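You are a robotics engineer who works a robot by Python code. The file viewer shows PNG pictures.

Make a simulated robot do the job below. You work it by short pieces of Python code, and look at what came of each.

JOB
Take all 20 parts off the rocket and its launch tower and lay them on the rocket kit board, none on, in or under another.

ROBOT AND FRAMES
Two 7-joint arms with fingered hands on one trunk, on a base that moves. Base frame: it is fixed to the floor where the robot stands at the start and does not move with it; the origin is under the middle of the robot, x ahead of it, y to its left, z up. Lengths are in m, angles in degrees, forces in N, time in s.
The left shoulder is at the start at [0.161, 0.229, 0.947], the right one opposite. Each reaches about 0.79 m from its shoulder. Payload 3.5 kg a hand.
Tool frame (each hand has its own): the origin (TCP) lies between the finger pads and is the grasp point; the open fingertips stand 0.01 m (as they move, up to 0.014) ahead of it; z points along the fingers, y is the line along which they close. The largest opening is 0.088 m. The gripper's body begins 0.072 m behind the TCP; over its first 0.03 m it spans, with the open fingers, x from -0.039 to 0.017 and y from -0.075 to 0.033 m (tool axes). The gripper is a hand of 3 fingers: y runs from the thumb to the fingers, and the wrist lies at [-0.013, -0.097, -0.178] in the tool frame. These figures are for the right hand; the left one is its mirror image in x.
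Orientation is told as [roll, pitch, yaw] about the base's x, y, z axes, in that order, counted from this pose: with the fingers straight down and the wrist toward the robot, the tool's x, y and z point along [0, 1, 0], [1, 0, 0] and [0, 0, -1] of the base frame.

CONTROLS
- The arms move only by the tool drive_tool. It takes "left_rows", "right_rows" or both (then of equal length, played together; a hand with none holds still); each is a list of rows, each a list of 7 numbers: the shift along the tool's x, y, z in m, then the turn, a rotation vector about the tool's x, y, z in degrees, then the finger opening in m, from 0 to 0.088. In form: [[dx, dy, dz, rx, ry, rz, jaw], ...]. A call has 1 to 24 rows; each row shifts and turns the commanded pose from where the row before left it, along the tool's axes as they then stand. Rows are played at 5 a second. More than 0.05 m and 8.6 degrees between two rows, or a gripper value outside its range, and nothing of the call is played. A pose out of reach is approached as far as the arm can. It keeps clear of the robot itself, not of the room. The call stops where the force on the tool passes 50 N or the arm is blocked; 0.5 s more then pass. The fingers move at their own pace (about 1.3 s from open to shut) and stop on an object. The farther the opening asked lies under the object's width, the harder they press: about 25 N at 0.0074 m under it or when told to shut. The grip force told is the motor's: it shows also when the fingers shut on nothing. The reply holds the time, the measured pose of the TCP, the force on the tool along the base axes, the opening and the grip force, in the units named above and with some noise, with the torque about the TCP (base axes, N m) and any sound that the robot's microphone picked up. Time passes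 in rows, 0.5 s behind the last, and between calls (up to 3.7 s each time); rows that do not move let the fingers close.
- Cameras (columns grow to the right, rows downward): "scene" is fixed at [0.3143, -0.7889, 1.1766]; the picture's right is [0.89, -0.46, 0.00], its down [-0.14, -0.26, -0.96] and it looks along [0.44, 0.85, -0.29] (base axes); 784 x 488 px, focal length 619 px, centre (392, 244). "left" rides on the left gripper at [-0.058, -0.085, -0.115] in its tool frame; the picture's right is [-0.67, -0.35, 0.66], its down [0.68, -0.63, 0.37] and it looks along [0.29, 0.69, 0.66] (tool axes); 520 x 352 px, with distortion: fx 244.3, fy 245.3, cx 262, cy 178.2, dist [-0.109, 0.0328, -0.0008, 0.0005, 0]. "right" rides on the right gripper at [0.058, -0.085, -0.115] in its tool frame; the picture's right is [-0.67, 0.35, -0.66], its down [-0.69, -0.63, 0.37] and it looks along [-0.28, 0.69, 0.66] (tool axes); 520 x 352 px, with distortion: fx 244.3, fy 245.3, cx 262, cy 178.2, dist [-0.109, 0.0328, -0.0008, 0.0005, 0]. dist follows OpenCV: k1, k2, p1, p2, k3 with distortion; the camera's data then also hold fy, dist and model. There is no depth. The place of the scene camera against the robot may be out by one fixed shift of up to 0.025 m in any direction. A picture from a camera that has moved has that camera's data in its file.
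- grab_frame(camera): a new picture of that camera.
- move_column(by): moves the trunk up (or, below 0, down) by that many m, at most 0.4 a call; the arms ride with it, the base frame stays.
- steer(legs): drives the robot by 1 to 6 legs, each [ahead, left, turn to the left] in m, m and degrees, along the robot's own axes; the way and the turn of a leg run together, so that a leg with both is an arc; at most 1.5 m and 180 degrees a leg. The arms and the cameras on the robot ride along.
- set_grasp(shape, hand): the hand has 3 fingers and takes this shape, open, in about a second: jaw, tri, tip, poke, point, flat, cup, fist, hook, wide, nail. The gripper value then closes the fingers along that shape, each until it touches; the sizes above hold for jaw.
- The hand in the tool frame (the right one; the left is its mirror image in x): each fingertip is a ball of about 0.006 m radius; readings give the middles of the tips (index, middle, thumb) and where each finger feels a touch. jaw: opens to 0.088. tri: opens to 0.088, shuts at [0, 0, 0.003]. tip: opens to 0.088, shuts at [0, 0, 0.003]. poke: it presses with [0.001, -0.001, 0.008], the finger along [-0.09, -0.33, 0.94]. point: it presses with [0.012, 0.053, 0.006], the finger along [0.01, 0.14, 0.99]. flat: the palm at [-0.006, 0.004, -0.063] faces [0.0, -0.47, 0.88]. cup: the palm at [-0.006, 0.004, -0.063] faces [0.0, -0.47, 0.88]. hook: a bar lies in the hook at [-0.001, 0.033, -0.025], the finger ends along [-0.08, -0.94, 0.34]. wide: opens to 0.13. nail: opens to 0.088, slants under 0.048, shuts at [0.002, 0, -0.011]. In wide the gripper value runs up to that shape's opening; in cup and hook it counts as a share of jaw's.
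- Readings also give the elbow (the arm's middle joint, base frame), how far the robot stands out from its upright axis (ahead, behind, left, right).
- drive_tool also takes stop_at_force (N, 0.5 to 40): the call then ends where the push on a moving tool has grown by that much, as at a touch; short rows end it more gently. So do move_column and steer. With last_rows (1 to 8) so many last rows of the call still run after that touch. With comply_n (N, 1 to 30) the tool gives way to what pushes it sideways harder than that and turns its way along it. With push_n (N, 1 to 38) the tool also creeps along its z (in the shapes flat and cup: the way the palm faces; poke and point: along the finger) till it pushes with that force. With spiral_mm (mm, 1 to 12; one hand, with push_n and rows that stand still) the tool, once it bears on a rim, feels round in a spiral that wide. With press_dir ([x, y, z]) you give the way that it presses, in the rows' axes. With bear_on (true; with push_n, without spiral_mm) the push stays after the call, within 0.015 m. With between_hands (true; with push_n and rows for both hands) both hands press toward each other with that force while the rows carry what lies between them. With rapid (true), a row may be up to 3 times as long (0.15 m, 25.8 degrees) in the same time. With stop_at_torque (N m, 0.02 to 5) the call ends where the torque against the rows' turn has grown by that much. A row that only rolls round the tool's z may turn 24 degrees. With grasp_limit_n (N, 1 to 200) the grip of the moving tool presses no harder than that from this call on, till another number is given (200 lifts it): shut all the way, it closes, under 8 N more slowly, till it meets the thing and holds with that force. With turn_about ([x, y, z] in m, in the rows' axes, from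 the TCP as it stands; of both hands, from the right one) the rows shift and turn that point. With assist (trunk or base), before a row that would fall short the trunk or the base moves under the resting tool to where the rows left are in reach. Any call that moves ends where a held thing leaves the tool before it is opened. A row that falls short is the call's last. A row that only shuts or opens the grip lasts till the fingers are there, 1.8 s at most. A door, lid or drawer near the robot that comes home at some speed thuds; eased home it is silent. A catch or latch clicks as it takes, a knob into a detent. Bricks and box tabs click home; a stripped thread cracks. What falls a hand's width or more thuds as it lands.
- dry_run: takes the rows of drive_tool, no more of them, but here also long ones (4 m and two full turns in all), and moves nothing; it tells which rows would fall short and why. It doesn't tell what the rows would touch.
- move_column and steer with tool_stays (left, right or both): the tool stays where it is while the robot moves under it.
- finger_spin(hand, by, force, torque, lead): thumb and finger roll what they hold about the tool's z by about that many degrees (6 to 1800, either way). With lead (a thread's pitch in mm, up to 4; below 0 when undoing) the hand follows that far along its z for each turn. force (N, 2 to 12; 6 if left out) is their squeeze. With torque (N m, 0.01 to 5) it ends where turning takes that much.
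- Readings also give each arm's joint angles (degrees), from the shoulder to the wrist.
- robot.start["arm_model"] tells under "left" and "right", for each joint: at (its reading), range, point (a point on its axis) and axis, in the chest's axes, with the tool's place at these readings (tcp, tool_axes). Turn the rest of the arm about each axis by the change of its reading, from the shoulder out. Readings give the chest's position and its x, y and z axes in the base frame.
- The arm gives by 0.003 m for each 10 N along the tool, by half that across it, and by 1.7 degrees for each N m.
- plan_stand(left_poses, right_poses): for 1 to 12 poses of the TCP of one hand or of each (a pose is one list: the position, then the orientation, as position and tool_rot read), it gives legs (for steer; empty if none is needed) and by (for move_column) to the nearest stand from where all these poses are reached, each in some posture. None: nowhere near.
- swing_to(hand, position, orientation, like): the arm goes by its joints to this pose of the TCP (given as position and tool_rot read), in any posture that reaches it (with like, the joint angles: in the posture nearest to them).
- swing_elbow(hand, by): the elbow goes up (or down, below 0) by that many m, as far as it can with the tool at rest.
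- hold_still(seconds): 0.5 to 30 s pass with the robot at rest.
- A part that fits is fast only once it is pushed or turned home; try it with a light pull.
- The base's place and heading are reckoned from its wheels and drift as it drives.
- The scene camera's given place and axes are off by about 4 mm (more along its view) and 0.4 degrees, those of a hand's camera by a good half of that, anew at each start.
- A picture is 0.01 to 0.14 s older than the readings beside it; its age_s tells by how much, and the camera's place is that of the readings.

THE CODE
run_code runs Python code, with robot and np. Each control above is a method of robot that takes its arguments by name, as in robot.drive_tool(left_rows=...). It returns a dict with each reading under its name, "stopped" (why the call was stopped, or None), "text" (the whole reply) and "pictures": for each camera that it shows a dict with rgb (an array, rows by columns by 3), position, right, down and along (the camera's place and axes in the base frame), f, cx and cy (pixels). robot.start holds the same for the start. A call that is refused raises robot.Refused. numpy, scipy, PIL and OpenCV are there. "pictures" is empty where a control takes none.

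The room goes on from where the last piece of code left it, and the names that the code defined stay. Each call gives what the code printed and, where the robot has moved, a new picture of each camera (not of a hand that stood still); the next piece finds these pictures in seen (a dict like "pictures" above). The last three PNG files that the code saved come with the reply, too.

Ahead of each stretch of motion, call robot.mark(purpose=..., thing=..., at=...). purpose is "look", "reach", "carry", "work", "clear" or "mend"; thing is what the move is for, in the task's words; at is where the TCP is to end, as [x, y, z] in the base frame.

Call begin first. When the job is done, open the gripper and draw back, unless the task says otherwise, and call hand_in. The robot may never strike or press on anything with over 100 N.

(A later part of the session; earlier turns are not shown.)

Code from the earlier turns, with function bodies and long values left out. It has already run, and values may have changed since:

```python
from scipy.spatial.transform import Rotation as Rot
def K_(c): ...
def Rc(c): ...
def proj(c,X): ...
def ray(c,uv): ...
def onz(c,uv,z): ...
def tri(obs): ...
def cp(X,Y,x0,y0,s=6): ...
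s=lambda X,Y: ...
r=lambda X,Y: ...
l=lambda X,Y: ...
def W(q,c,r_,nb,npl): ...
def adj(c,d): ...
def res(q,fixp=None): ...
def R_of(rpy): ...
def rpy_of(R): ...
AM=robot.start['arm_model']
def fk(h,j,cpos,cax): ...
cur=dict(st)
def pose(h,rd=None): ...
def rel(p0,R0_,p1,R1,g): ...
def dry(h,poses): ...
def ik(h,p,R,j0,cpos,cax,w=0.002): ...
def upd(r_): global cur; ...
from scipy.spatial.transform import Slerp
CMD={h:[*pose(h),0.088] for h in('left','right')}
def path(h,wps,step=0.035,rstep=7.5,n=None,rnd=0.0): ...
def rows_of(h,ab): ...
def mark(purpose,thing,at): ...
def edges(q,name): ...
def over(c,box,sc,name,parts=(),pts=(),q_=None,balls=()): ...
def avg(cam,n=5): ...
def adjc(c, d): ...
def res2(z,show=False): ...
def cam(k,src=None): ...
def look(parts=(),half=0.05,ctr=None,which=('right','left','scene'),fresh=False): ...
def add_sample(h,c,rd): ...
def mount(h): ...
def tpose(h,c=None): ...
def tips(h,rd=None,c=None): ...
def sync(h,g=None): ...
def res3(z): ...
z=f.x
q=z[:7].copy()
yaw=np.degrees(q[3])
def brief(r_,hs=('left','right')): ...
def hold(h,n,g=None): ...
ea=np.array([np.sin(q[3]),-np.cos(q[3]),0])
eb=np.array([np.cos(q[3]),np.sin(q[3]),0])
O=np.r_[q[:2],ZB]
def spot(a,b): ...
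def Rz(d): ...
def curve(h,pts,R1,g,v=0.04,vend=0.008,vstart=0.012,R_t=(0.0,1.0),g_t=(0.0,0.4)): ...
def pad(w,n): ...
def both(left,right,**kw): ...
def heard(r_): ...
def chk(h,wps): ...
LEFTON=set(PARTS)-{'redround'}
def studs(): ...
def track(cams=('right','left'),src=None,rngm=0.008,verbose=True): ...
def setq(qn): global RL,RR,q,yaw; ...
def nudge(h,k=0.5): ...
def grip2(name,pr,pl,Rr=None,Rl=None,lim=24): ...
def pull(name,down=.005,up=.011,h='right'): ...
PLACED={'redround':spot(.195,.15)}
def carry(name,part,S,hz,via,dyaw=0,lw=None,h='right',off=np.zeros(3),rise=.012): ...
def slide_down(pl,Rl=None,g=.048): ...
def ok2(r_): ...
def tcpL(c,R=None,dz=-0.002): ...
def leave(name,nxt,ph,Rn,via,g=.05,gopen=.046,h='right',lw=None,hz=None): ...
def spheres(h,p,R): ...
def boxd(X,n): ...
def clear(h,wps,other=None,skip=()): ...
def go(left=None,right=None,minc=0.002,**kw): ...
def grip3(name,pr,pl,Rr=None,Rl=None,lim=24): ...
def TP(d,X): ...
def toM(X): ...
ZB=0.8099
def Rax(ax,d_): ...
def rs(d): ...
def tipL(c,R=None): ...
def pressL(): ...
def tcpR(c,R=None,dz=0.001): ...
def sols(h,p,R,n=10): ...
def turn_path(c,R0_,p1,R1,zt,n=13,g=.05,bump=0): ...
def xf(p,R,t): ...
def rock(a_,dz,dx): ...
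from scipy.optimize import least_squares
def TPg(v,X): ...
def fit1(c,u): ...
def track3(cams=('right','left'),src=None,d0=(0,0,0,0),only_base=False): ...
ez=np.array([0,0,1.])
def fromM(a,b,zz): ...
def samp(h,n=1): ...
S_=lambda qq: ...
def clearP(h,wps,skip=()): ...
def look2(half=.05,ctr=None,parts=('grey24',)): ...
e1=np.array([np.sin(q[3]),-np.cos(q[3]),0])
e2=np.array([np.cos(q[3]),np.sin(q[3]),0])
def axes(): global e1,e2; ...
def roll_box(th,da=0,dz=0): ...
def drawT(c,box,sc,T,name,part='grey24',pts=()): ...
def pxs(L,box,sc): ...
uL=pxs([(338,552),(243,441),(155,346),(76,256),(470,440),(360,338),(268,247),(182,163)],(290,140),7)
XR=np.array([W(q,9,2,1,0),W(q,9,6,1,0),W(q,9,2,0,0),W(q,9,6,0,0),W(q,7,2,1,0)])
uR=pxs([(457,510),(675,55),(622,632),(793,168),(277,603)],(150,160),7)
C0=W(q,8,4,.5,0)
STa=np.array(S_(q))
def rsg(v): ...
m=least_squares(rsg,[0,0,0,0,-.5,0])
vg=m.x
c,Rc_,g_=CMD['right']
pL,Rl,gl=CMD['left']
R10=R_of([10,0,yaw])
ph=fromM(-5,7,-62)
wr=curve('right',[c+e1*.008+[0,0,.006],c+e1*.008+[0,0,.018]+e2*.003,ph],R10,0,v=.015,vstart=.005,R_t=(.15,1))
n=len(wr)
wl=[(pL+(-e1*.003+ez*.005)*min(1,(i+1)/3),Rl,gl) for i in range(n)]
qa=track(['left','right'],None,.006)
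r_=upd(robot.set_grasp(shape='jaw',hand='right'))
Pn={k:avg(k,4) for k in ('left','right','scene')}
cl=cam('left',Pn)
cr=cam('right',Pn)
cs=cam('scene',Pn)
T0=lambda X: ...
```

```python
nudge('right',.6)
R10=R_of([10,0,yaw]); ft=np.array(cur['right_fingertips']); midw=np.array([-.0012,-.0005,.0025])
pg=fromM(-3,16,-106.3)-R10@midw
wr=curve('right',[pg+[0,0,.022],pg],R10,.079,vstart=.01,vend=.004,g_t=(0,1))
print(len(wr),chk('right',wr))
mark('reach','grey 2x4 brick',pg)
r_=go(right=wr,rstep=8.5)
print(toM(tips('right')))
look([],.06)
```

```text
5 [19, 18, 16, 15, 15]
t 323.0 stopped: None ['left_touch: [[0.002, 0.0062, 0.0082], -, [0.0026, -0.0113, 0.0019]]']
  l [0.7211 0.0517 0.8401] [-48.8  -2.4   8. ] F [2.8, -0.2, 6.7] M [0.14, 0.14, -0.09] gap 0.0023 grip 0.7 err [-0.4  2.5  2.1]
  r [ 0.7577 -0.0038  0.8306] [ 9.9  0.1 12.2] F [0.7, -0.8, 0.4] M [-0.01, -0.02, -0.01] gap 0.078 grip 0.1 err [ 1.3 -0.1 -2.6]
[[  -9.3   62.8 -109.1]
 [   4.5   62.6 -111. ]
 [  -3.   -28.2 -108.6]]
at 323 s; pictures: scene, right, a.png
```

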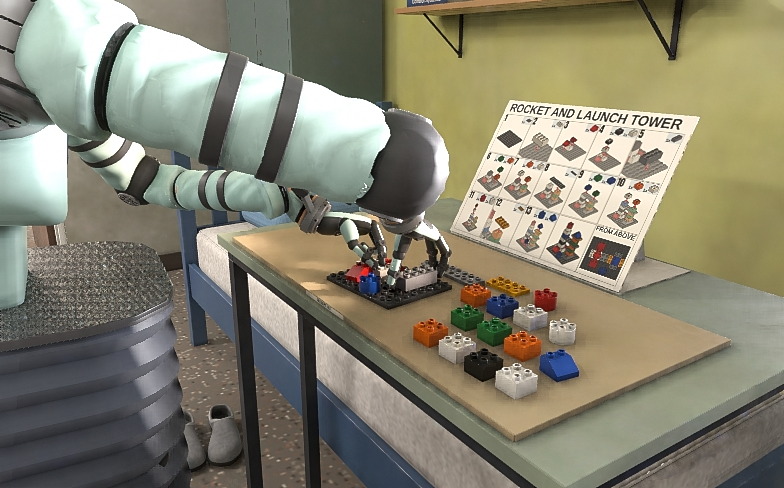

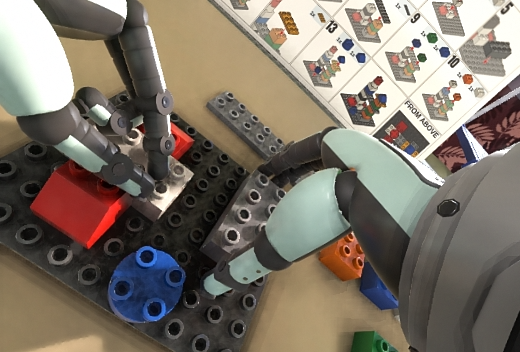

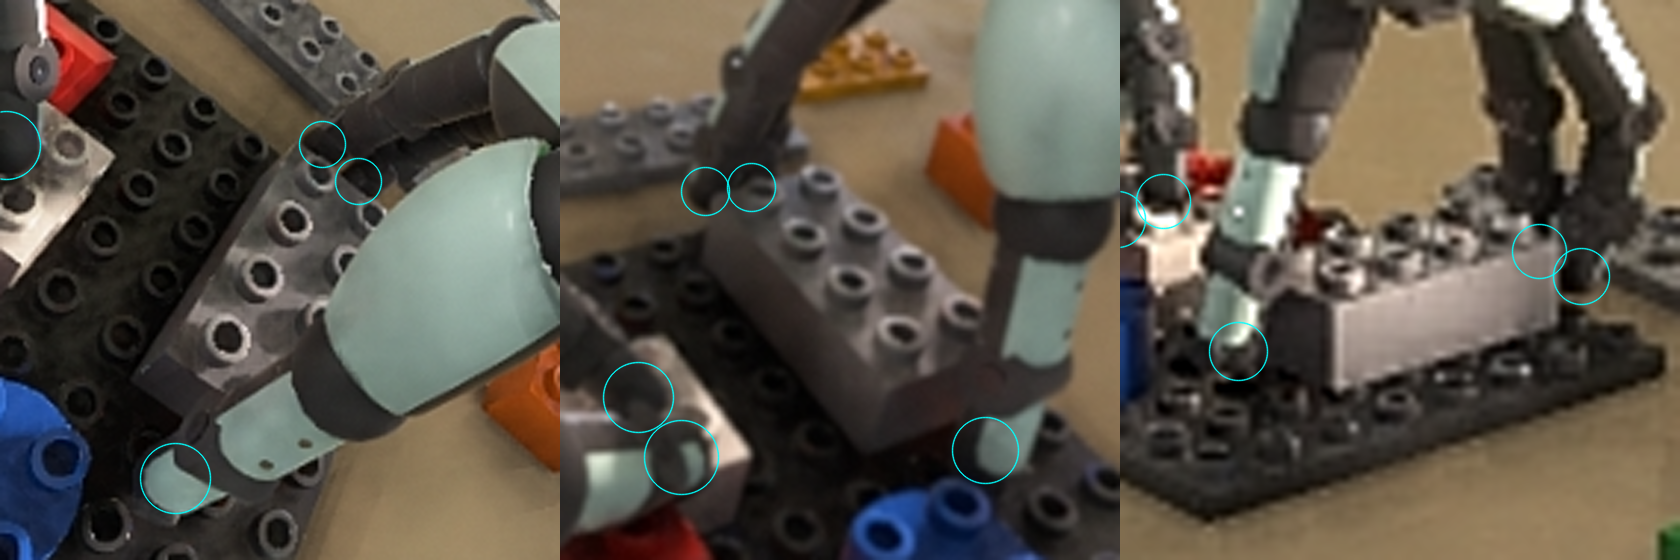

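```python
c,Rc_,_=CMD['right']; p2=c+[0,0,.0028]-e2*.0012
r_=go(right=[(p2,Rc_,.074)]+[(p2,Rc_,0)]*2,grasp_limit_n=12)
print(toM(tips('right'))); gz=tpose('right')[0][2]
if r_['right_finger_gap']>.05:
    mark('carry','grey 2x4 brick',p2+[0,0,.016])
    r_=go(right=[(p2+[0,0,z_],Rc_,0) for z_ in(.004,.010,.017)])
    print(toM(tips('right')))
look([],.06)
```

```text
t 324.8 stopped: None ['left_mean force: [1.59, 2.59, 10.42]', 'right_mean force: [0.67, 0.14, 3.07]']
  l [0.7209 0.0517 0.84  ] [-48.8  -2.4   8. ] F [1.5, 7.5, 17.6] M [-0.15, -0.24, 0.21] gap 0.0022 grip 1.2 err [-0.6  2.5  2. ]
  r [ 0.7572 -0.0038  0.8353] [ 9.8 -0.1 12.2] F [1.4, -0.1, 5.5] M [0.04, -0.05, 0.1] gap 0.0541 grip 0.2 err [ 2.   0.2 -0.7]
[[  -8.7   48.1 -103.7]
 [   4.7   46.5 -105.8]
 [  -3.6  -22.5 -103.1]]
t 325.9 stopped: None ['left_touch: [[0.0006, 0.0055, 0.0079], -, [0.0017, -0.01, 0.0015]]', 'right_touch: [[0.0055, 0.028, 0.0031], -, -]']
  l [0.7211 0.0505 0.8404] [-48.9  -2.5   8. ] F [0.7, 2.8, 10.7] M [-0.04, -0.03, 0.03] gap 0.0 grip 0.8 err [-0.4  1.3  2.4]
  r [ 0.757  -0.0046  0.8524] [ 9.8 -0.  12.2] F [0.5, 0.6, 0.4] M [-0.01, 0.0, -0.03] gap 0.0507 grip 11.7 err [ 1.8 -0.5 -0.6]
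[[ -8.8  45.3 -86.9]
 [  5.4  46.1 -88.8]
 [ -3.7 -20.3 -86.6]]
at 326 s; pictures: scene, right, a.png
```

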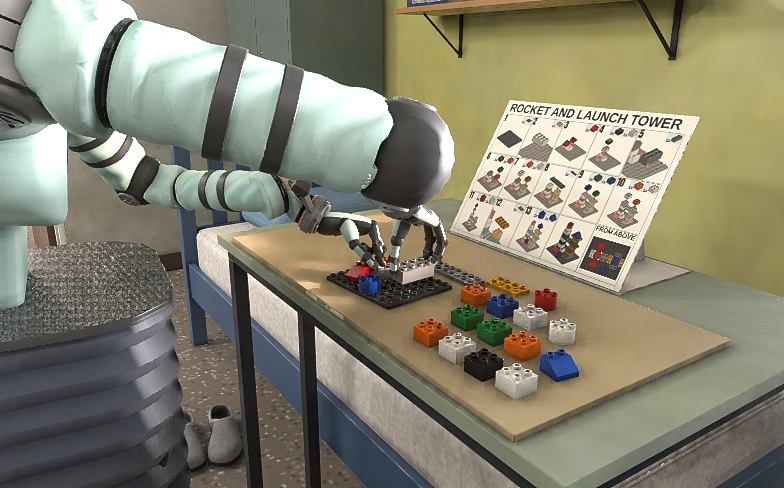

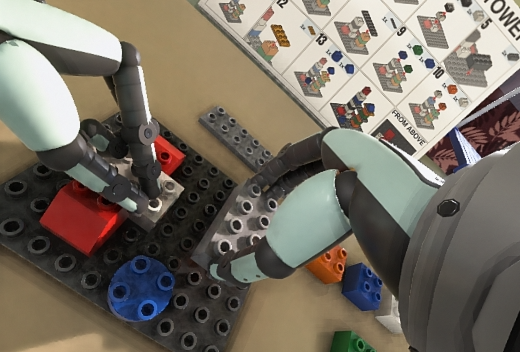

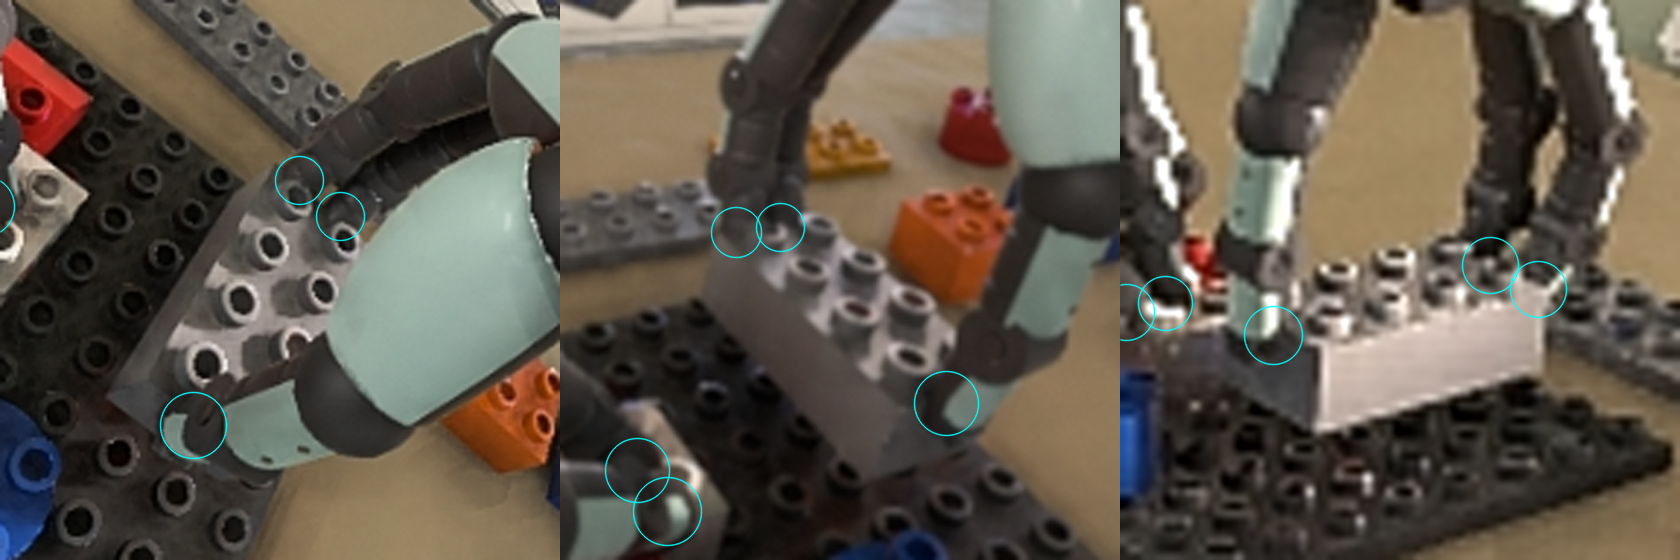

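```python
c,Rc_,_=CMD['right']; R15=R_of([15,0,9.5]); S=spot(.122,-.005); S[2]=ZB
pS=S+[0,0,.0178]-ea*.002
wr=curve('right',[c+(pS-c)*[.3,.3,0]+[0,0,.002],pS+[0,0,.014]-ea*.006,pS],R15,0,v=.03,vstart=.012,vend=.004)
m_=chk('right',wr); print(len(wr),m_); assert '!' not in m_
mark('carry','grey 2x4 brick',pS)
LEFTON.discard('grey24')
r_=go(right=wr,rstep=8.5)
PLACED['grey24']=S
print((tips('right')[:,2]-ZB).round(4))
look([],.06)
```

```text
7 [16, 13, 11, 9, 8, 8, 8]
  clearance right (np.float64(0.054), 'board', 7, 6) (np.float64(0.05), 'hand', [0, 0], 0)
t 327.4 stopped: stopped in row 6 (right hand): the held thing left the tool; the commanded pose is now the measured one ['left_touch: [[0.0004, 0.004, 0.0079], -, [0.0023, -0.0102, 0.0072]]', 'stopped in row 6 (right hand): the held thing left the tool; the commanded pose is now the measured one']
  l [0.7214 0.0518 0.8412] [-48.9  -2.4   8.1] F [-0.6, -0.4, 2.8] M [-0.04, 0.02, 0.02] gap 0.0 grip 0.7 err [-0.1  2.6  3.1]
  r [ 0.7336 -0.0756  0.8463] [12.7  0.1 10.7] F [0.7, -0.2, 0.4] M [0.01, -0.04, -0.03] gap 0.0161 grip 0.0 err [ 0.  -0.3  0.1]
[0.035  0.0306 0.0344]
at 328 s; pictures: scene, right, a.png
```

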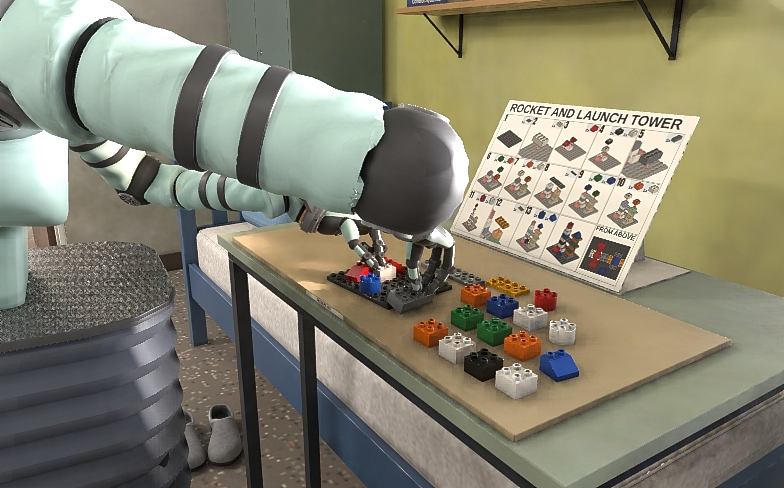

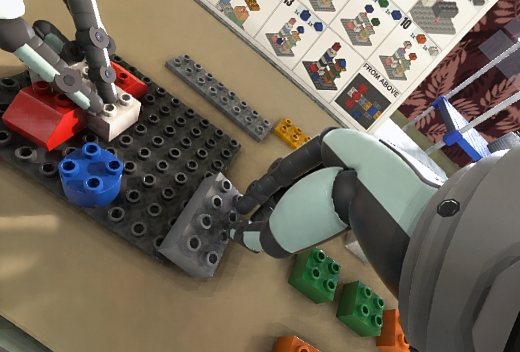

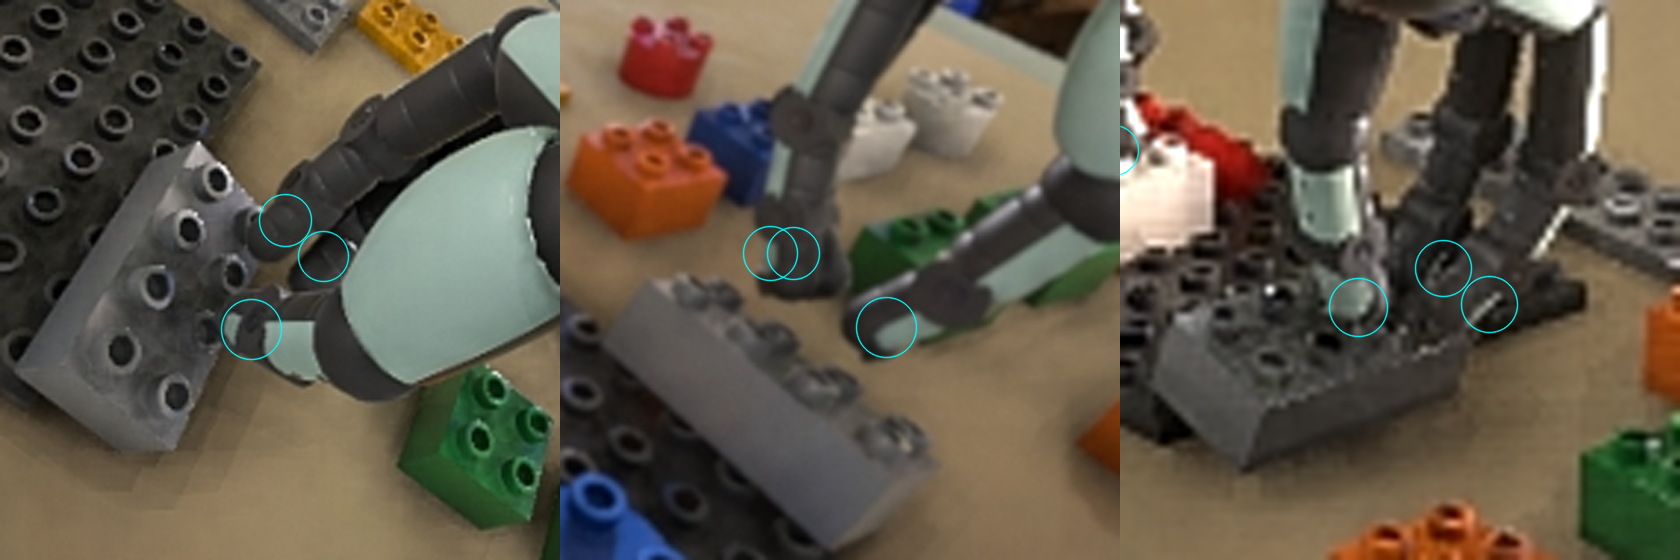

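```python
sync('left',.003)
Pn={k:avg(k,3) for k in ('left','right','scene')}
cl=cam('left',Pn); cr=cam('right',Pn); cs=cam('scene',Pn)
qa=track(['left','right'],Pn,.004); setq(qa); axes(); print('drift',(q[:2]-z[:2])*1000,np.degrees(q[3]-z[3]))
over(cl,(350,150,500,300),6,'a.png',['base'])
over(cr,(130,150,280,300),6,'b.png',['base'])
over(cs,(360,260,470,330),10,'c.png',['base'])
```

```text
track ['left', 'right'] [-0.1 -2.6] 0.25 score 30.6 at0 18.1
drift [9.74290297 3.96357791] 4.891217529000884
at 328 s; pictures: a.png, b.png, c.png
```

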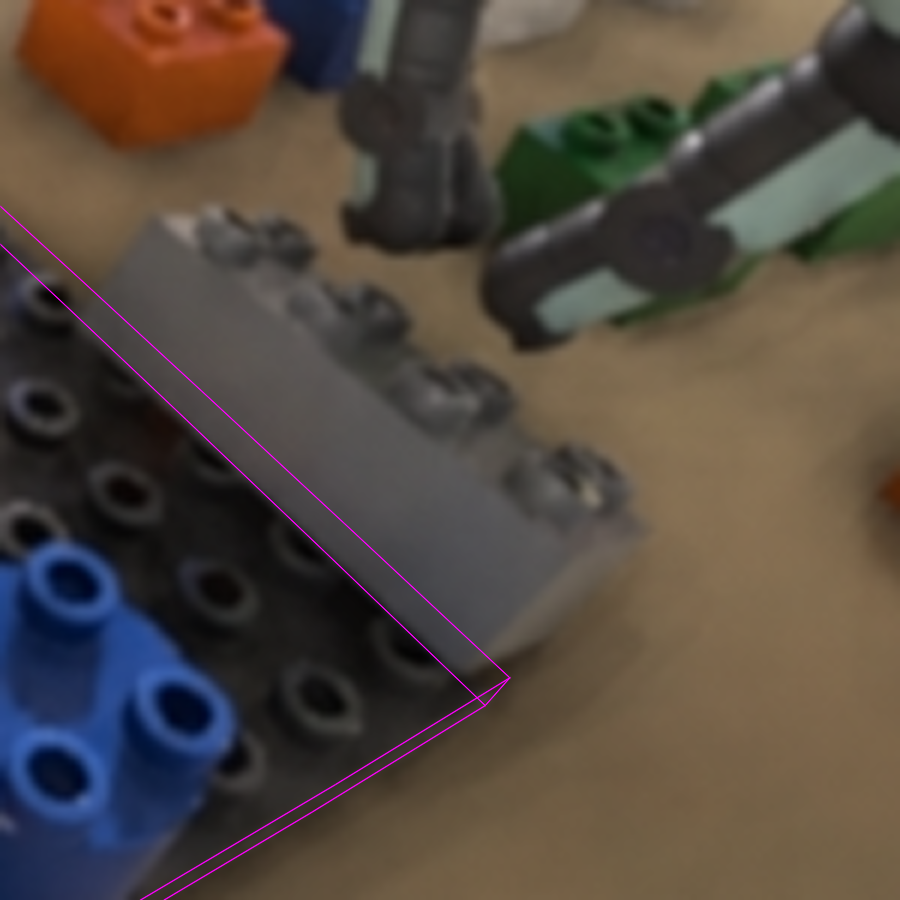

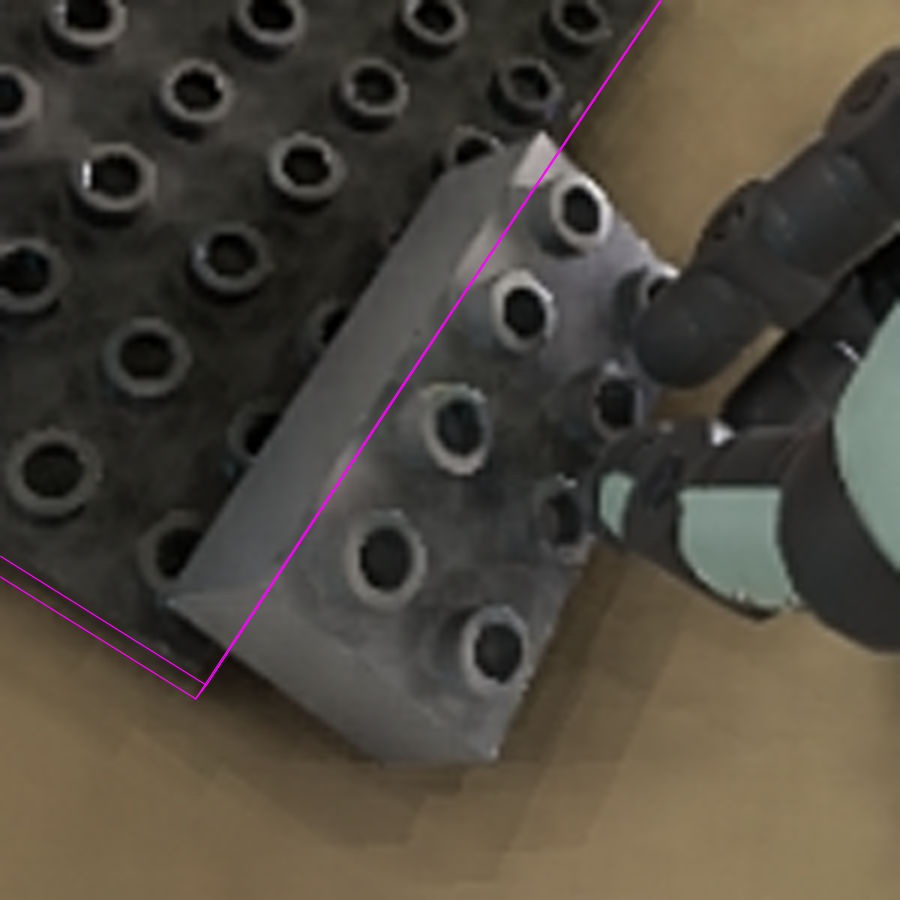

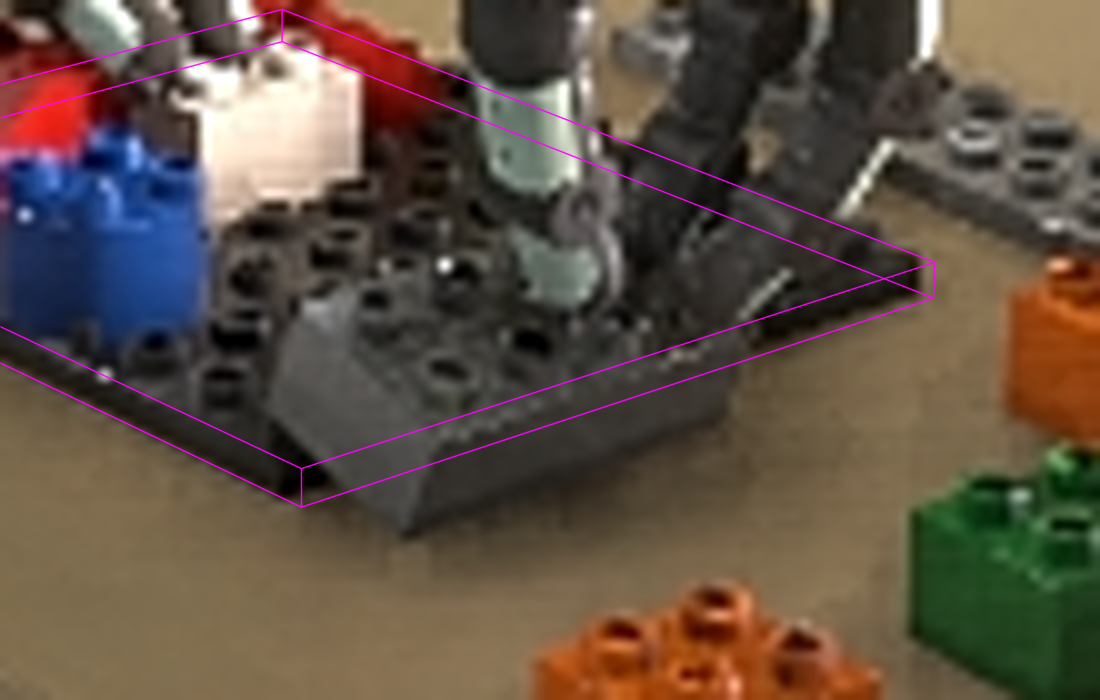

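```python
XL=np.array([W(q,7,2,0,0),W(q,7,2,1,0),W(q,7,6,1,0),W(q,7,6,0,0),W(q,9,2,1,0)]); uL=pxs([(462,668),(568,553),(153,218),(83,322),(652,532)],(350,150),6)
XR=np.array([W(q,7,2,0,0),W(q,7,2,1,0),W(q,7,6,1,0),W(q,7,6,0,0),W(q,9,2,1,0),W(q,9,2,0,0)]); uR=pxs([(168,597),(258,592),(541,133),(447,174),(495,757),(380,762)],(130,150),6)
C0=W(q,8,4,.5,0)
def rsg(v): return np.r_[(proj(cl,TPg(v,XL))-uL).ravel(),(proj(cr,TPg(v,XR))-uR).ravel()]
m=least_squares(rsg,[-.03,-.04,0,0,.4,0]); vg=m.x; Cg=C0+vg[:3]; print(toM(Cg),Cg,np.degrees(vg[3:]).round(1),np.abs(m.fun).max().round(2))
for c_ in(7,9):
    for r_ in(2,6):
        print(c_,r_,toM(TPg(vg,W(q,c_,r_,0,0))),toM(TPg(vg,W(q,c_,r_,1,0))))
ax=Rot.from_rotvec(vg[3]*e1+vg[4]*e2+np.array([0,0,vg[5]])).apply(e2); yg=np.degrees(np.arctan2(ax[1],ax[0])); print(yg,(Cg-O)@ea,(Cg-O)@eb,cur['right_joint angles'])
for ro in(15,25,35):
    R=R_of([ro,0,yg]); print(ro,chk('right',[(Cg+[0,0,.003],R),(Cg+ea*.025,R)]),clearP('right',[(Cg,R),(Cg+ea*.025,R)],skip=('grey24',)))
```

```text
[[  40.4  -27.5 -114.3]] [ 0.72278692 -0.05866407  0.82250415] [-0.  21.6  2.1] 1.93
7 2 [[  23.3  -59.7 -117.6]] [[ 30.4 -59.5 -99.8]]
7 6 [[  21.1    3.4 -117.2]] [[ 28.1   3.5 -99.5]]
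9 2 [[  52.6  -58.6 -129.2]] [[  59.7  -58.4 -111.5]]
9 6 [[  50.4    4.5 -128.8]] [[  57.4    4.6 -111.1]]
14.232530852438458 0.08703986980861228 -0.00976367965998103 [66.2, 49.7, -73.5, 105.7, -158.5, 63.0, -119.7]
15 [8, 10] (np.float64(0.038), 'green3', 7, 1)
25 [15, 19] (np.float64(0.029), 'green3', 7, 1)
35 [27, 33] (np.float64(0.02), 'green3', 7, 1)
at 328 s; pictures: none, as the robot has not moved
```

```python
Rg=R_of([36,0,yg]); pg=Cg+[0,0,.002]+e1*.002-Rg@midw
c,Rc_,_=CMD['right']
wr=[(c+[0,0,.002],Rc_,.08)]*2
CM=list(CMD['right']); CMD['right']=[wr[-1][0],Rc_,.08]
wr+=curve('right',[pg+[0,0,.024]+e1*.008,pg],Rg,.08,v=.012,vstart=.007,vend=.004,R_t=(0,.7),g_t=(0,1)); CMD['right']=CM
print(len(wr),chk('right',wr))
mark('mend','grey 2x4 brick, set it flat on the board',pg)
r_=go(right=wr,rstep=8.5)
print(toM(tips('right')))
look([],.06)
```

```text
7 [10, 10, 13, 17, 24, 29, 29]
  clearance right (np.float64(0.043), 'board', 7, 6) (np.float64(0.105), 'hand', [0, 0], 0)
t 330.1 stopped: None ['left_touch: [[0.0011, 0.0051, 0.008], -, -]']
  l [0.722  0.0508 0.8414] [-48.9  -2.4   7.9] F [-0.2, 0.4, 6.4] M [-0.05, 0.02, -0.01] gap 0.0 grip 0.4 err [ 0.9 -0.8  0.2]
  r [ 0.7214 -0.0601  0.8269] [36.1 -0.1 14. ] F [-0.3, -0.1, -0.6] M [0.01, -0.05, -0.03] gap 0.0793 grip 0.1 err [-2.5  0.9 -0.4]
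[[  32.4   16.4 -110.6]
 [  45.1   17.3 -117.3]
 [  42.7  -76.4 -111.8]]
at 330 s; pictures: scene, right, a.png
```

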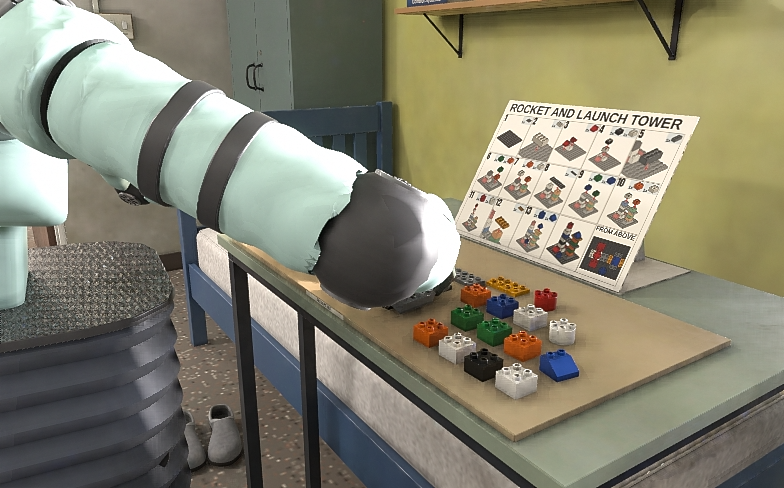

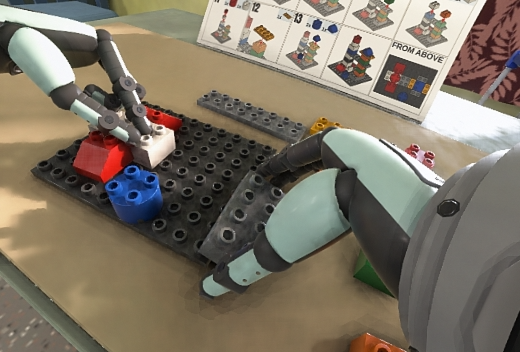

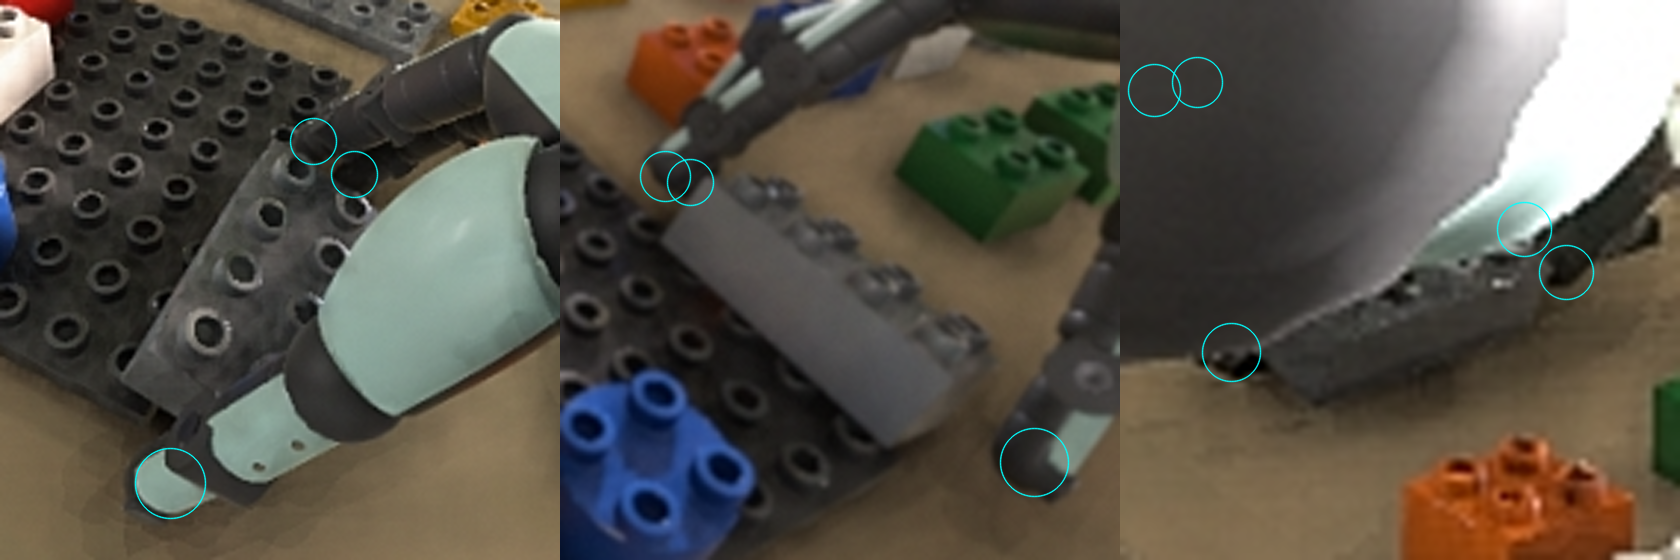

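```python
c,Rc_,_=CMD['right']; p2=c+e2*.002+e1*.001
r_=go(right=[(p2,Rc_,.074),(p2,Rc_,.056),(p2,Rc_,.056)],grasp_limit_n=7)
S=spot(.120,-.008); S[2]=ZB; Rs=R_of([17,0,10]); pS=S+[0,0,.0105]-Rs@midw
sl=Slerp([0,1],Rot.from_matrix([Rc_,Rs]))
wr=[(p2+(pS-p2)*t+[0,0,h_],sl(u).as_matrix(),.056) for t,h_,u in((.12,.002,0),(.35,.004,.15),(.6,.004,.45),(.85,.002,.8),(1,0,1))]
print(chk('right',wr))
if not r_['stopped']:
    mark('mend','grey 2x4 brick, set it flat on the board',pS)
    r_=go(right=wr,rstep=8.5)
print((tips('right')[:,2]-ZB).round(4))
look([],.06)
```

```text
t 335.9 stopped: None ['left_mean force: [0.29, 0.46, 4.34]', 'left_touch: [[0.0014, 0.0063, 0.0091], -, [0.0026, -0.0087, 0.0051]]', 'right_mean force: [0.06, -0.43, 0.74]']
  l [0.722  0.0506 0.8413] [-48.9  -2.5   8. ] F [0.1, 1.0, 5.1] M [0.01, -0.02, -0.01] gap 0.0 grip 0.5 err [ 0.9 -1.   0.1]
  r [ 0.7239 -0.0605  0.8285] [36.  -0.2 13.9] F [0.5, -0.6, 0.8] M [0.0, -0.05, 0.0] gap 0.06 grip 0.4 err [-2.1  1.   1.3]
[31, 27, 19, 11, 8]
t 337.4 stopped: None ['left_touch: [[0.0019, 0.0062, 0.0093], -, [0.0027, -0.0102, 0.0066]]']
  l [0.722  0.0506 0.8415] [-49.   -2.5   8. ] F [0.8, 0.6, 4.4] M [-0.02, -0.01, 0.01] gap 0.0 grip 0.5 err [ 0.9 -1.1  0.2]
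  r [ 0.7274 -0.0904  0.824 ] [17.3 -0.1  9.8] F [2.0, -0.2, 2.6] M [0.01, 0.01, 0.02] gap 0.0556 grip 0.7 err [-1.8  0.3  0.8]
[0.0124 0.0089 0.011 ]
at 337 s; pictures: scene, right, a.png
```

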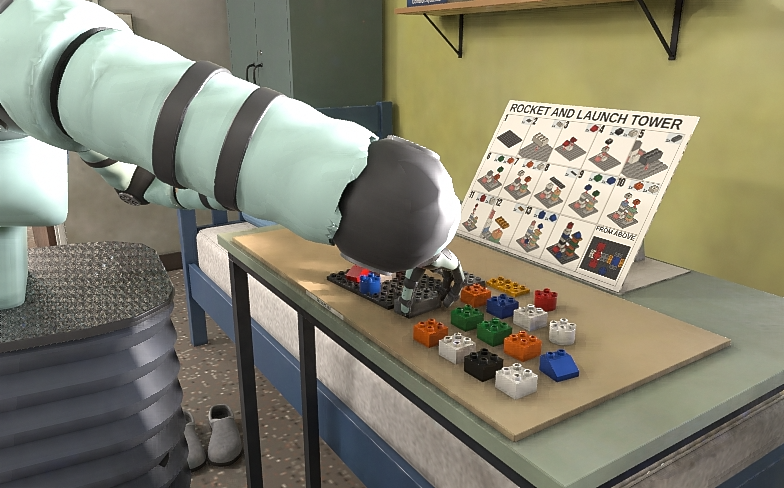

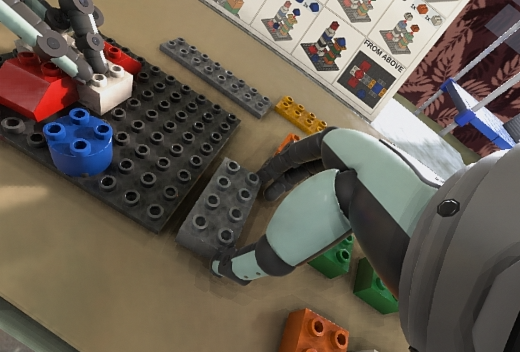

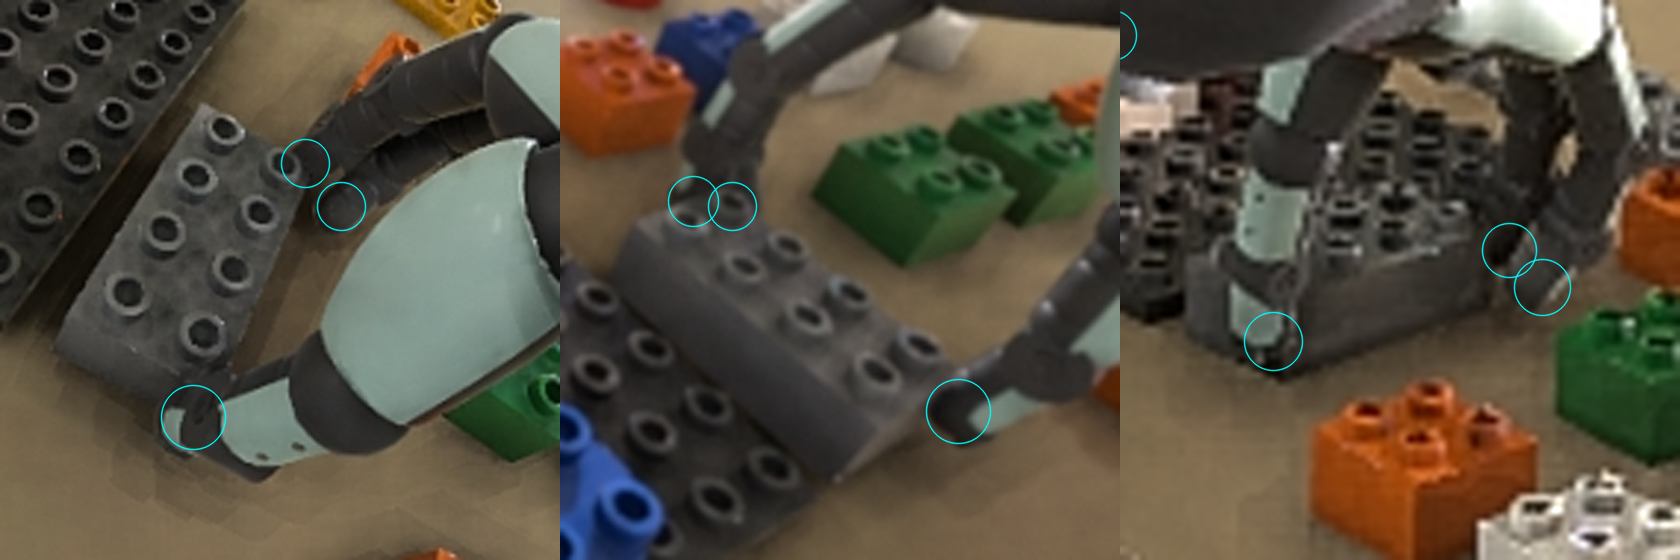

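```python
print(cur['time'],cur['right_joint angles'],AM['right']['range'])
PLACED['grey24']=np.r_[spot(.107,-.008)[:2],ZB]
setq(track(['left','right'],None,.004)); axes()
Cb=W(q,6,1,.6,0); c,Rc_,_=CMD['right']
for dy in(-20,0,15,30,45,60,75):
    out=[]
    for ro in(5,12):
        R=Rax(e2,ro)@R_of([0,0,yaw+dy]); sl=Slerp([0,1],Rot.from_matrix([Rc_,R]))
        w=[(c+(Cb-c)*t+[0,0,.04*np.sin(np.pi*t)],sl(t).as_matrix()) for t in np.linspace(.15,1,7)]
        out.append((chk('right',w)[-3:],clear('right',w[-1:])[1][0]))
    print(dy,out)
print(sols('right',Cb,R_of([8,0,yaw]),8))
for dy in(0,-30,-60,-90):
    print('left',dy,sols('left',Cb,R_of([-5,0,yaw+dy]),0),sols('left',W(q,3,2.5,.6,0),R_of([0,0,yaw+dy]),0))
```

```text
337.4 [59.8, 51.7, -70.8, 104.9, -157.8, 55.5, -118.2] [[-66.0, 170.0], [-23.0, 147.0], [-147.0, 147.0], [2.0, 144.0], [-164.0, 164.0], [-164.0, 164.0], [-172.0, 172.0]]
track ['left', 'right'] [-0.4  3.3] -0.72 score 31.5 at0 8.9
-20 [([11, 14, 17], np.float64(-0.023)), ([9, 10, 12], np.float64(-0.012))]
0 [([6, 6, 5], np.float64(0.012)), ([5, 3, 1], np.float64(0.023))]
15 [([7, 6, 4], np.float64(0.038)), ([7, 5, 2], np.float64(0.049))]
30 [([13, 13, 12], np.float64(0.044)), ([14, 13, 13], np.float64(0.051))]
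45 [([24, 26, 28], np.float64(0.042)), ([24, 27, 30], np.float64(0.048))]
60 [([36, 27, 20], np.float64(0.04)), ([38, 30, 24], np.float64(0.047))]
75 [([18, 14, 12], np.float64(0.039)), ([23, 19, 17], np.float64(0.046))]
[([94.0, 32.0, -109.0, 103.0, -161.0, 60.0, -83.0], 3, [0.58, -0.28, 1.17]), ([23.0, -13.0, -17.0, 101.0, 141.0, 98.0, 165.0], 7, [0.36, -0.15, 0.89]), ([47.0, 23.0, -53.0, 102.0, 47.0, -92.0, 89.0], 42, [0.48, -0.3, 0.96])]
left 0 [([43.0, 15.0, -49.0, 101.0, 43.0, -116.0, 112.0], 38, [0.46, 0.27, 0.93])] [([46.0, 24.0, -50.0, 103.0, 49.0, -117.0, 112.0], 41, [0.48, 0.31, 0.95])]
left -30 [([51.0, 30.0, -57.0, 104.0, 51.0, -86.0, 82.0], 40, [0.49, 0.33, 0.98])] [([50.0, 36.0, -56.0, 106.0, 52.0, -86.0, 78.0], 38, [0.49, 0.36, 0.99])]
left -60 [([55.0, 36.0, -59.0, 99.0, 68.0, -65.0, 39.0], 45, [0.51, 0.35, 1.01])] [([52.0, 42.0, -57.0, 101.0, 68.0, -64.0, 34.0], 43, [0.49, 0.38, 1.02])]
left -90 [([57.0, 33.0, -56.0, 86.0, 98.0, -69.0, -7.0], 56, [0.52, 0.34, 1.02])] [([55.0, 40.0, -55.0, 90.0, 98.0, -66.0, -13.0], 54, [0.5, 0.37, 1.02])]
at 337 s; pictures: none, as the robot has not moved
```

```python
setq(track(['left'],None,.004)); axes(); print('drift',(q[:2]-z[:2])*1000,np.degrees(q[3]-z[3]))
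PK=np.array([.002,-.001,.002]); midL=np.array([.0012,-.001,.003])
Cb=W(q,6,1,0,0)+[0,0,.0115]
for ro in(45,52):
    Rp=R_of([ro,0,yaw]); pp=W(q,6,4,0,0)+[0,0,.006]-Rp@PK
    print(ro,chk('right',[(pp+[0,0,.04]+e1*.04,Rp),(pp,Rp)]),clearP('right',[(pp,Rp)]),clear('right',[(pp,Rp)])[0])
    for dy in(-10,-20,-30):
        Rb=Rax(e2,-6)@R_of([0,0,yaw+dy]); print('  ',dy,clear('left',[(Cb,Rb)],[(pp,Rp)]))
    Rr_=R_of([0,0,yaw-90]); print('   reds',clear('left',[(W(q,3,2.3,.6,0),Rr_),(W(q,3,5.7,.6,0),Rr_)],[(pp,Rp)]))
```

```text
track ['left'] [-0.4 -0.5] 0.48 score 28.9 at0 28.4
drift [8.91352972 6.74687229] 4.653481321584844
45 [36, 27] (np.float64(0.015), 'grey24', 2, 0) (np.float64(0.02), 'base', 7, 0)
   -10 ((np.float64(0.027), 'blueround', 7, 0), (np.float64(0.015), 'hand', [0, 0], 0))
   -20 ((np.float64(0.027), 'blueround', 7, 0), (np.float64(0.024), 'hand', [7, 6], 0))
   -30 ((np.float64(0.028), 'blueround', 7, 0), (np.float64(0.02), 'hand', [7, 2], 0))
   reds ((np.float64(0.027), 'white24', 7, 0), (np.float64(0.032), 'hand', [7, 7], 1))
52 [49, 39] (np.float64(0.005), 'grey24', 2, 0) (np.float64(0.014), 'base', 7, 0)
   -10 ((np.float64(0.027), 'blueround', 7, 0), (np.float64(0.02), 'hand', [0, 0], 0))
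   -20 ((np.float64(0.027), 'blueround', 7, 0), (np.float64(0.031), 'hand', [7, 6], 0))
   -30 ((np.float64(0.028), 'blueround', 7, 0), (np.float64(0.028), 'hand', [7, 6], 0))
   reds ((np.float64(0.027), 'white24', 7, 0), (np.float64(0.039), 'hand', [7, 7], 1))
at 337 s; pictures: none, as the robot has not moved
```

```python
Rp=R_of([46,0,yaw]); pp=W(q,6,4,0,0)+[0,0,.006]-Rp@PK
Rb=Rax(e2,-6)@R_of([0,0,yaw-20])
cR,RcR,_=CMD['right']; cL,RcL,_=CMD['left']
mark('clear','grey 2x4 brick',cR+[0,0,.03])
r_=go(right=[(cR,RcR,.076),(cR+[0,0,.001],RcR,.076)],quiet=True)
hR=pp+[0,0,.036]+e1*.05; hL=Cb+[0,0,.045]-e1*.002
wr=curve('right',[cR+[0,0,.022],cR+[0,0,.036]-e1*.008,hR],Rp,.076,v=.02,R_t=(.3,1))
CMD['left'][2]=.02
wl=curve('left',[cL+[0,0,.014],(cL+hL)/2+[0,0,.012],hL],Rb,.02,v=.012,vstart=.008,R_t=(.1,1))
n=max(len(wr),len(wl)); print(len(wr),len(wl),chk('right',wr),chk('left',wl),clearP('right',wr))
mark('reach','blue round brick',hL)
r_=go(right=pad(wr,n),left=pad(wl,n),rstep=8.5)
r_=upd(robot.set_grasp(shape='poke',hand='right')); CMD['right'][2]=0
r_=upd(robot.set_grasp(shape='jaw',hand='left')); CMD['left'][2]=.088; brief(r_)
print(r_['left_joint angles'],r_['right_joint angles'])
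```

```text
6 7 [9, 12, 16, 21, 29, 40] [37, 35, 33, 32, 32, 32, 33] (np.float64(0.042), 'grey24', 7, 0)
  clearance left (np.float64(0.029), 'white24', 7, 0) (np.float64(0.061), 'hand', [0, 0], 6)
  clearance right (np.float64(0.063), 'base', 7, 5) (np.float64(0.061), 'hand', [0, 0], 6)
t 340.5 stopped: None []
  l [0.6859 0.0097 0.8714] [-5.4 -2.3 -7.8] F [-0.3, -1.1, -0.3] M [0.01, 0.02, 0.01] gap 0.0183 grip 0.0 err [-0.9 -2.6 -1.6]
  r [ 0.7467 -0.0301  0.8586] [45.9 -0.  11.7] F [0.6, -0.4, 0.0] M [-0.01, 0.02, -0.02] gap 0.0754 grip 0.1 err [1.2 1.2 0.3]
t 343.0 stopped: None []
  l [0.6878 0.0095 0.8727] [-5.5 -2.  -7.9] F [-1.2, 1.6, 1.2] M [-0.01, 0.01, 0.02] gap 0.081 grip 0.1 err [ 0.9 -2.9 -0.2]
  r [ 0.7471 -0.0301  0.8589] [45.9  0.  11.7] F [0.0, -0.1, -0.1] M [-0.01, 0.01, -0.02] gap 0.0001 grip 0.0 err [1.6 1.2 0.5]
[56.2, 31.1, -58.4, 112.2, 55.2, -102.4, 104.7] [55.4, 47.3, -63.3, 94.6, -124.6, 28.2, -125.0]
at 343 s; pictures: scene, right, left
```

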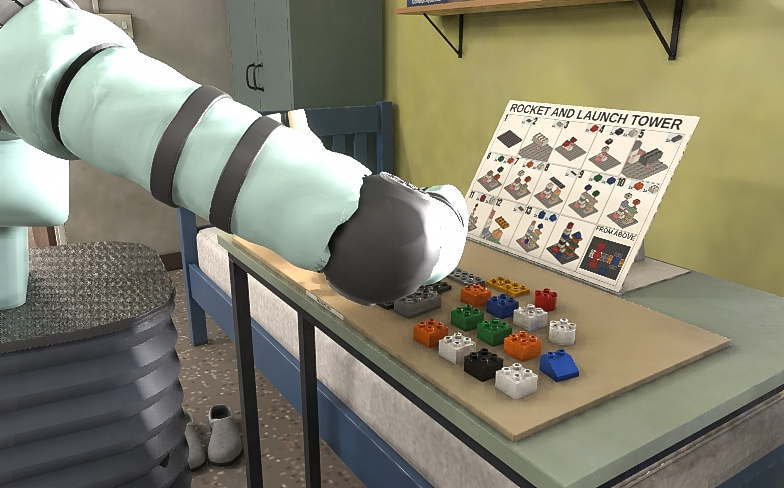

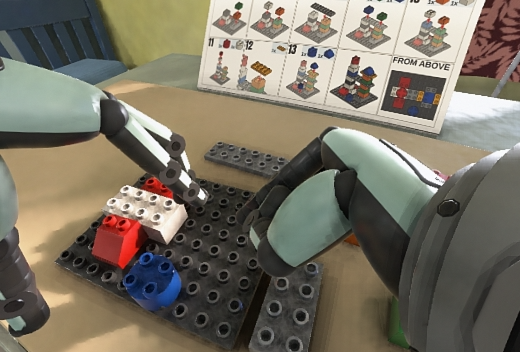

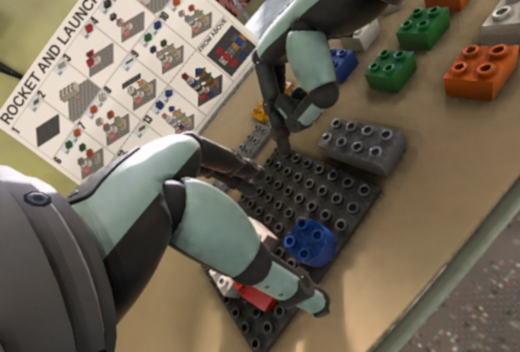

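```python
print(robot.grab_frame(camera='left')['text'][:200])
qa=track(['left'],None,.005); qb=track(['right'],None,.005); setq(track(['left','right'],None,.005)); axes()
nudge('left',.6); nudge('right',.6)
print(cur['right_fingertips'])
PK=np.array(cur['right_fingertips'][0])
Rp=R_of([46,0,yaw]); pp=W(q,6,4,0,0)+[0,0,.006]-Rp@PK
Rb=Rax(e2,-6)@R_of([0,0,yaw-20]); Cb=W(q,6,1,0,0)+[0,0,.0115]; pb=Cb+[0,0,.001]-Rb@midL
wr=curve('right',[pp+[0,0,.02]+e1*.014,pp+[0,0,.004]],Rp,0,v=.015,vend=.004)
cL=CMD['left'][0]
wl=[(cL,Rb,.044)]+[(cL+(pb-cL)*t+[0,0,0],Rb,.044) for t in(.08,.25,.5,.75,.92,1)]
n=max(len(wr),len(wl)); print(len(wr),chk('right',wr),clearP('right',wr))
mark('reach','blue round brick',pb)
r_=go(right=pad(wr,n),left=pad(wl,n),rstep=8.5)
def toB(X):
    D=np.atleast_2d(X)-W(q,0,0,0,0); return np.c_[(D@e1/q[4]).round(2),(D@e2/q[4]).round(2),(D[:,2]*1000).round(1)]
print(toB(tips('left')),toB(tips('right'))[0])
look2(.05,W(q,6,2,.5,0),['blueround'])
```

```text
taken
track ['left'] [ 2.4 -1.9] -0.43 score 26.0 at0 2.9
track ['right'] [ 1.1 -2.2] -0.63 score 28.4 at0 12.6
track ['left', 'right'] [ 1.7 -2.1] -0.32 score 51.9 at0 15.4
[[0.0021, 0.0, 0.0029], [-0.0081, -0.0028, -0.0395], [0.0043, -0.0018, -0.0351]]
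5 [35, 31, 29, 28, 27] (np.float64(0.018), 'grey24', 2, 4)
  clearance left (np.float64(0.032), 'blueround', 7, 6) (np.float64(0.024), 'hand', [7, 6], 6)
  clearance right (np.float64(0.024), 'base', 7, 4) (np.float64(0.024), 'hand', [6, 7], 6)
t 344.9 stopped: None ['left_touch: [[-0.0091, 0.0332, -0.0087], -, -]', 'right_touch: [-, -, [0.0047, -0.0153, -0.0213]]']
  l [0.6896 0.01   0.8331] [-5.8 -2.4 -7.9] F [-1.1, 7.1, 5.9] M [-0.11, -0.19, 0.17] gap 0.0431 grip 0.0 err [0.  2.4 1. ]
  r [0.7353 0.0121 0.8259] [46.1 -0.1 11.9] F [2.3, -6.4, -5.7] M [0.17, -0.08, 0.11] gap 0.0001 grip 0.1 err [-0.6 -2.6 -1. ]
[[ 6.73  2.57 15.2 ]
 [ 6.04  2.94 13.5 ]
 [ 5.32 -0.71 14.2 ]] [6.15 3.93 9.  ]
at 345 s; pictures: scene, right, left, a.png
```

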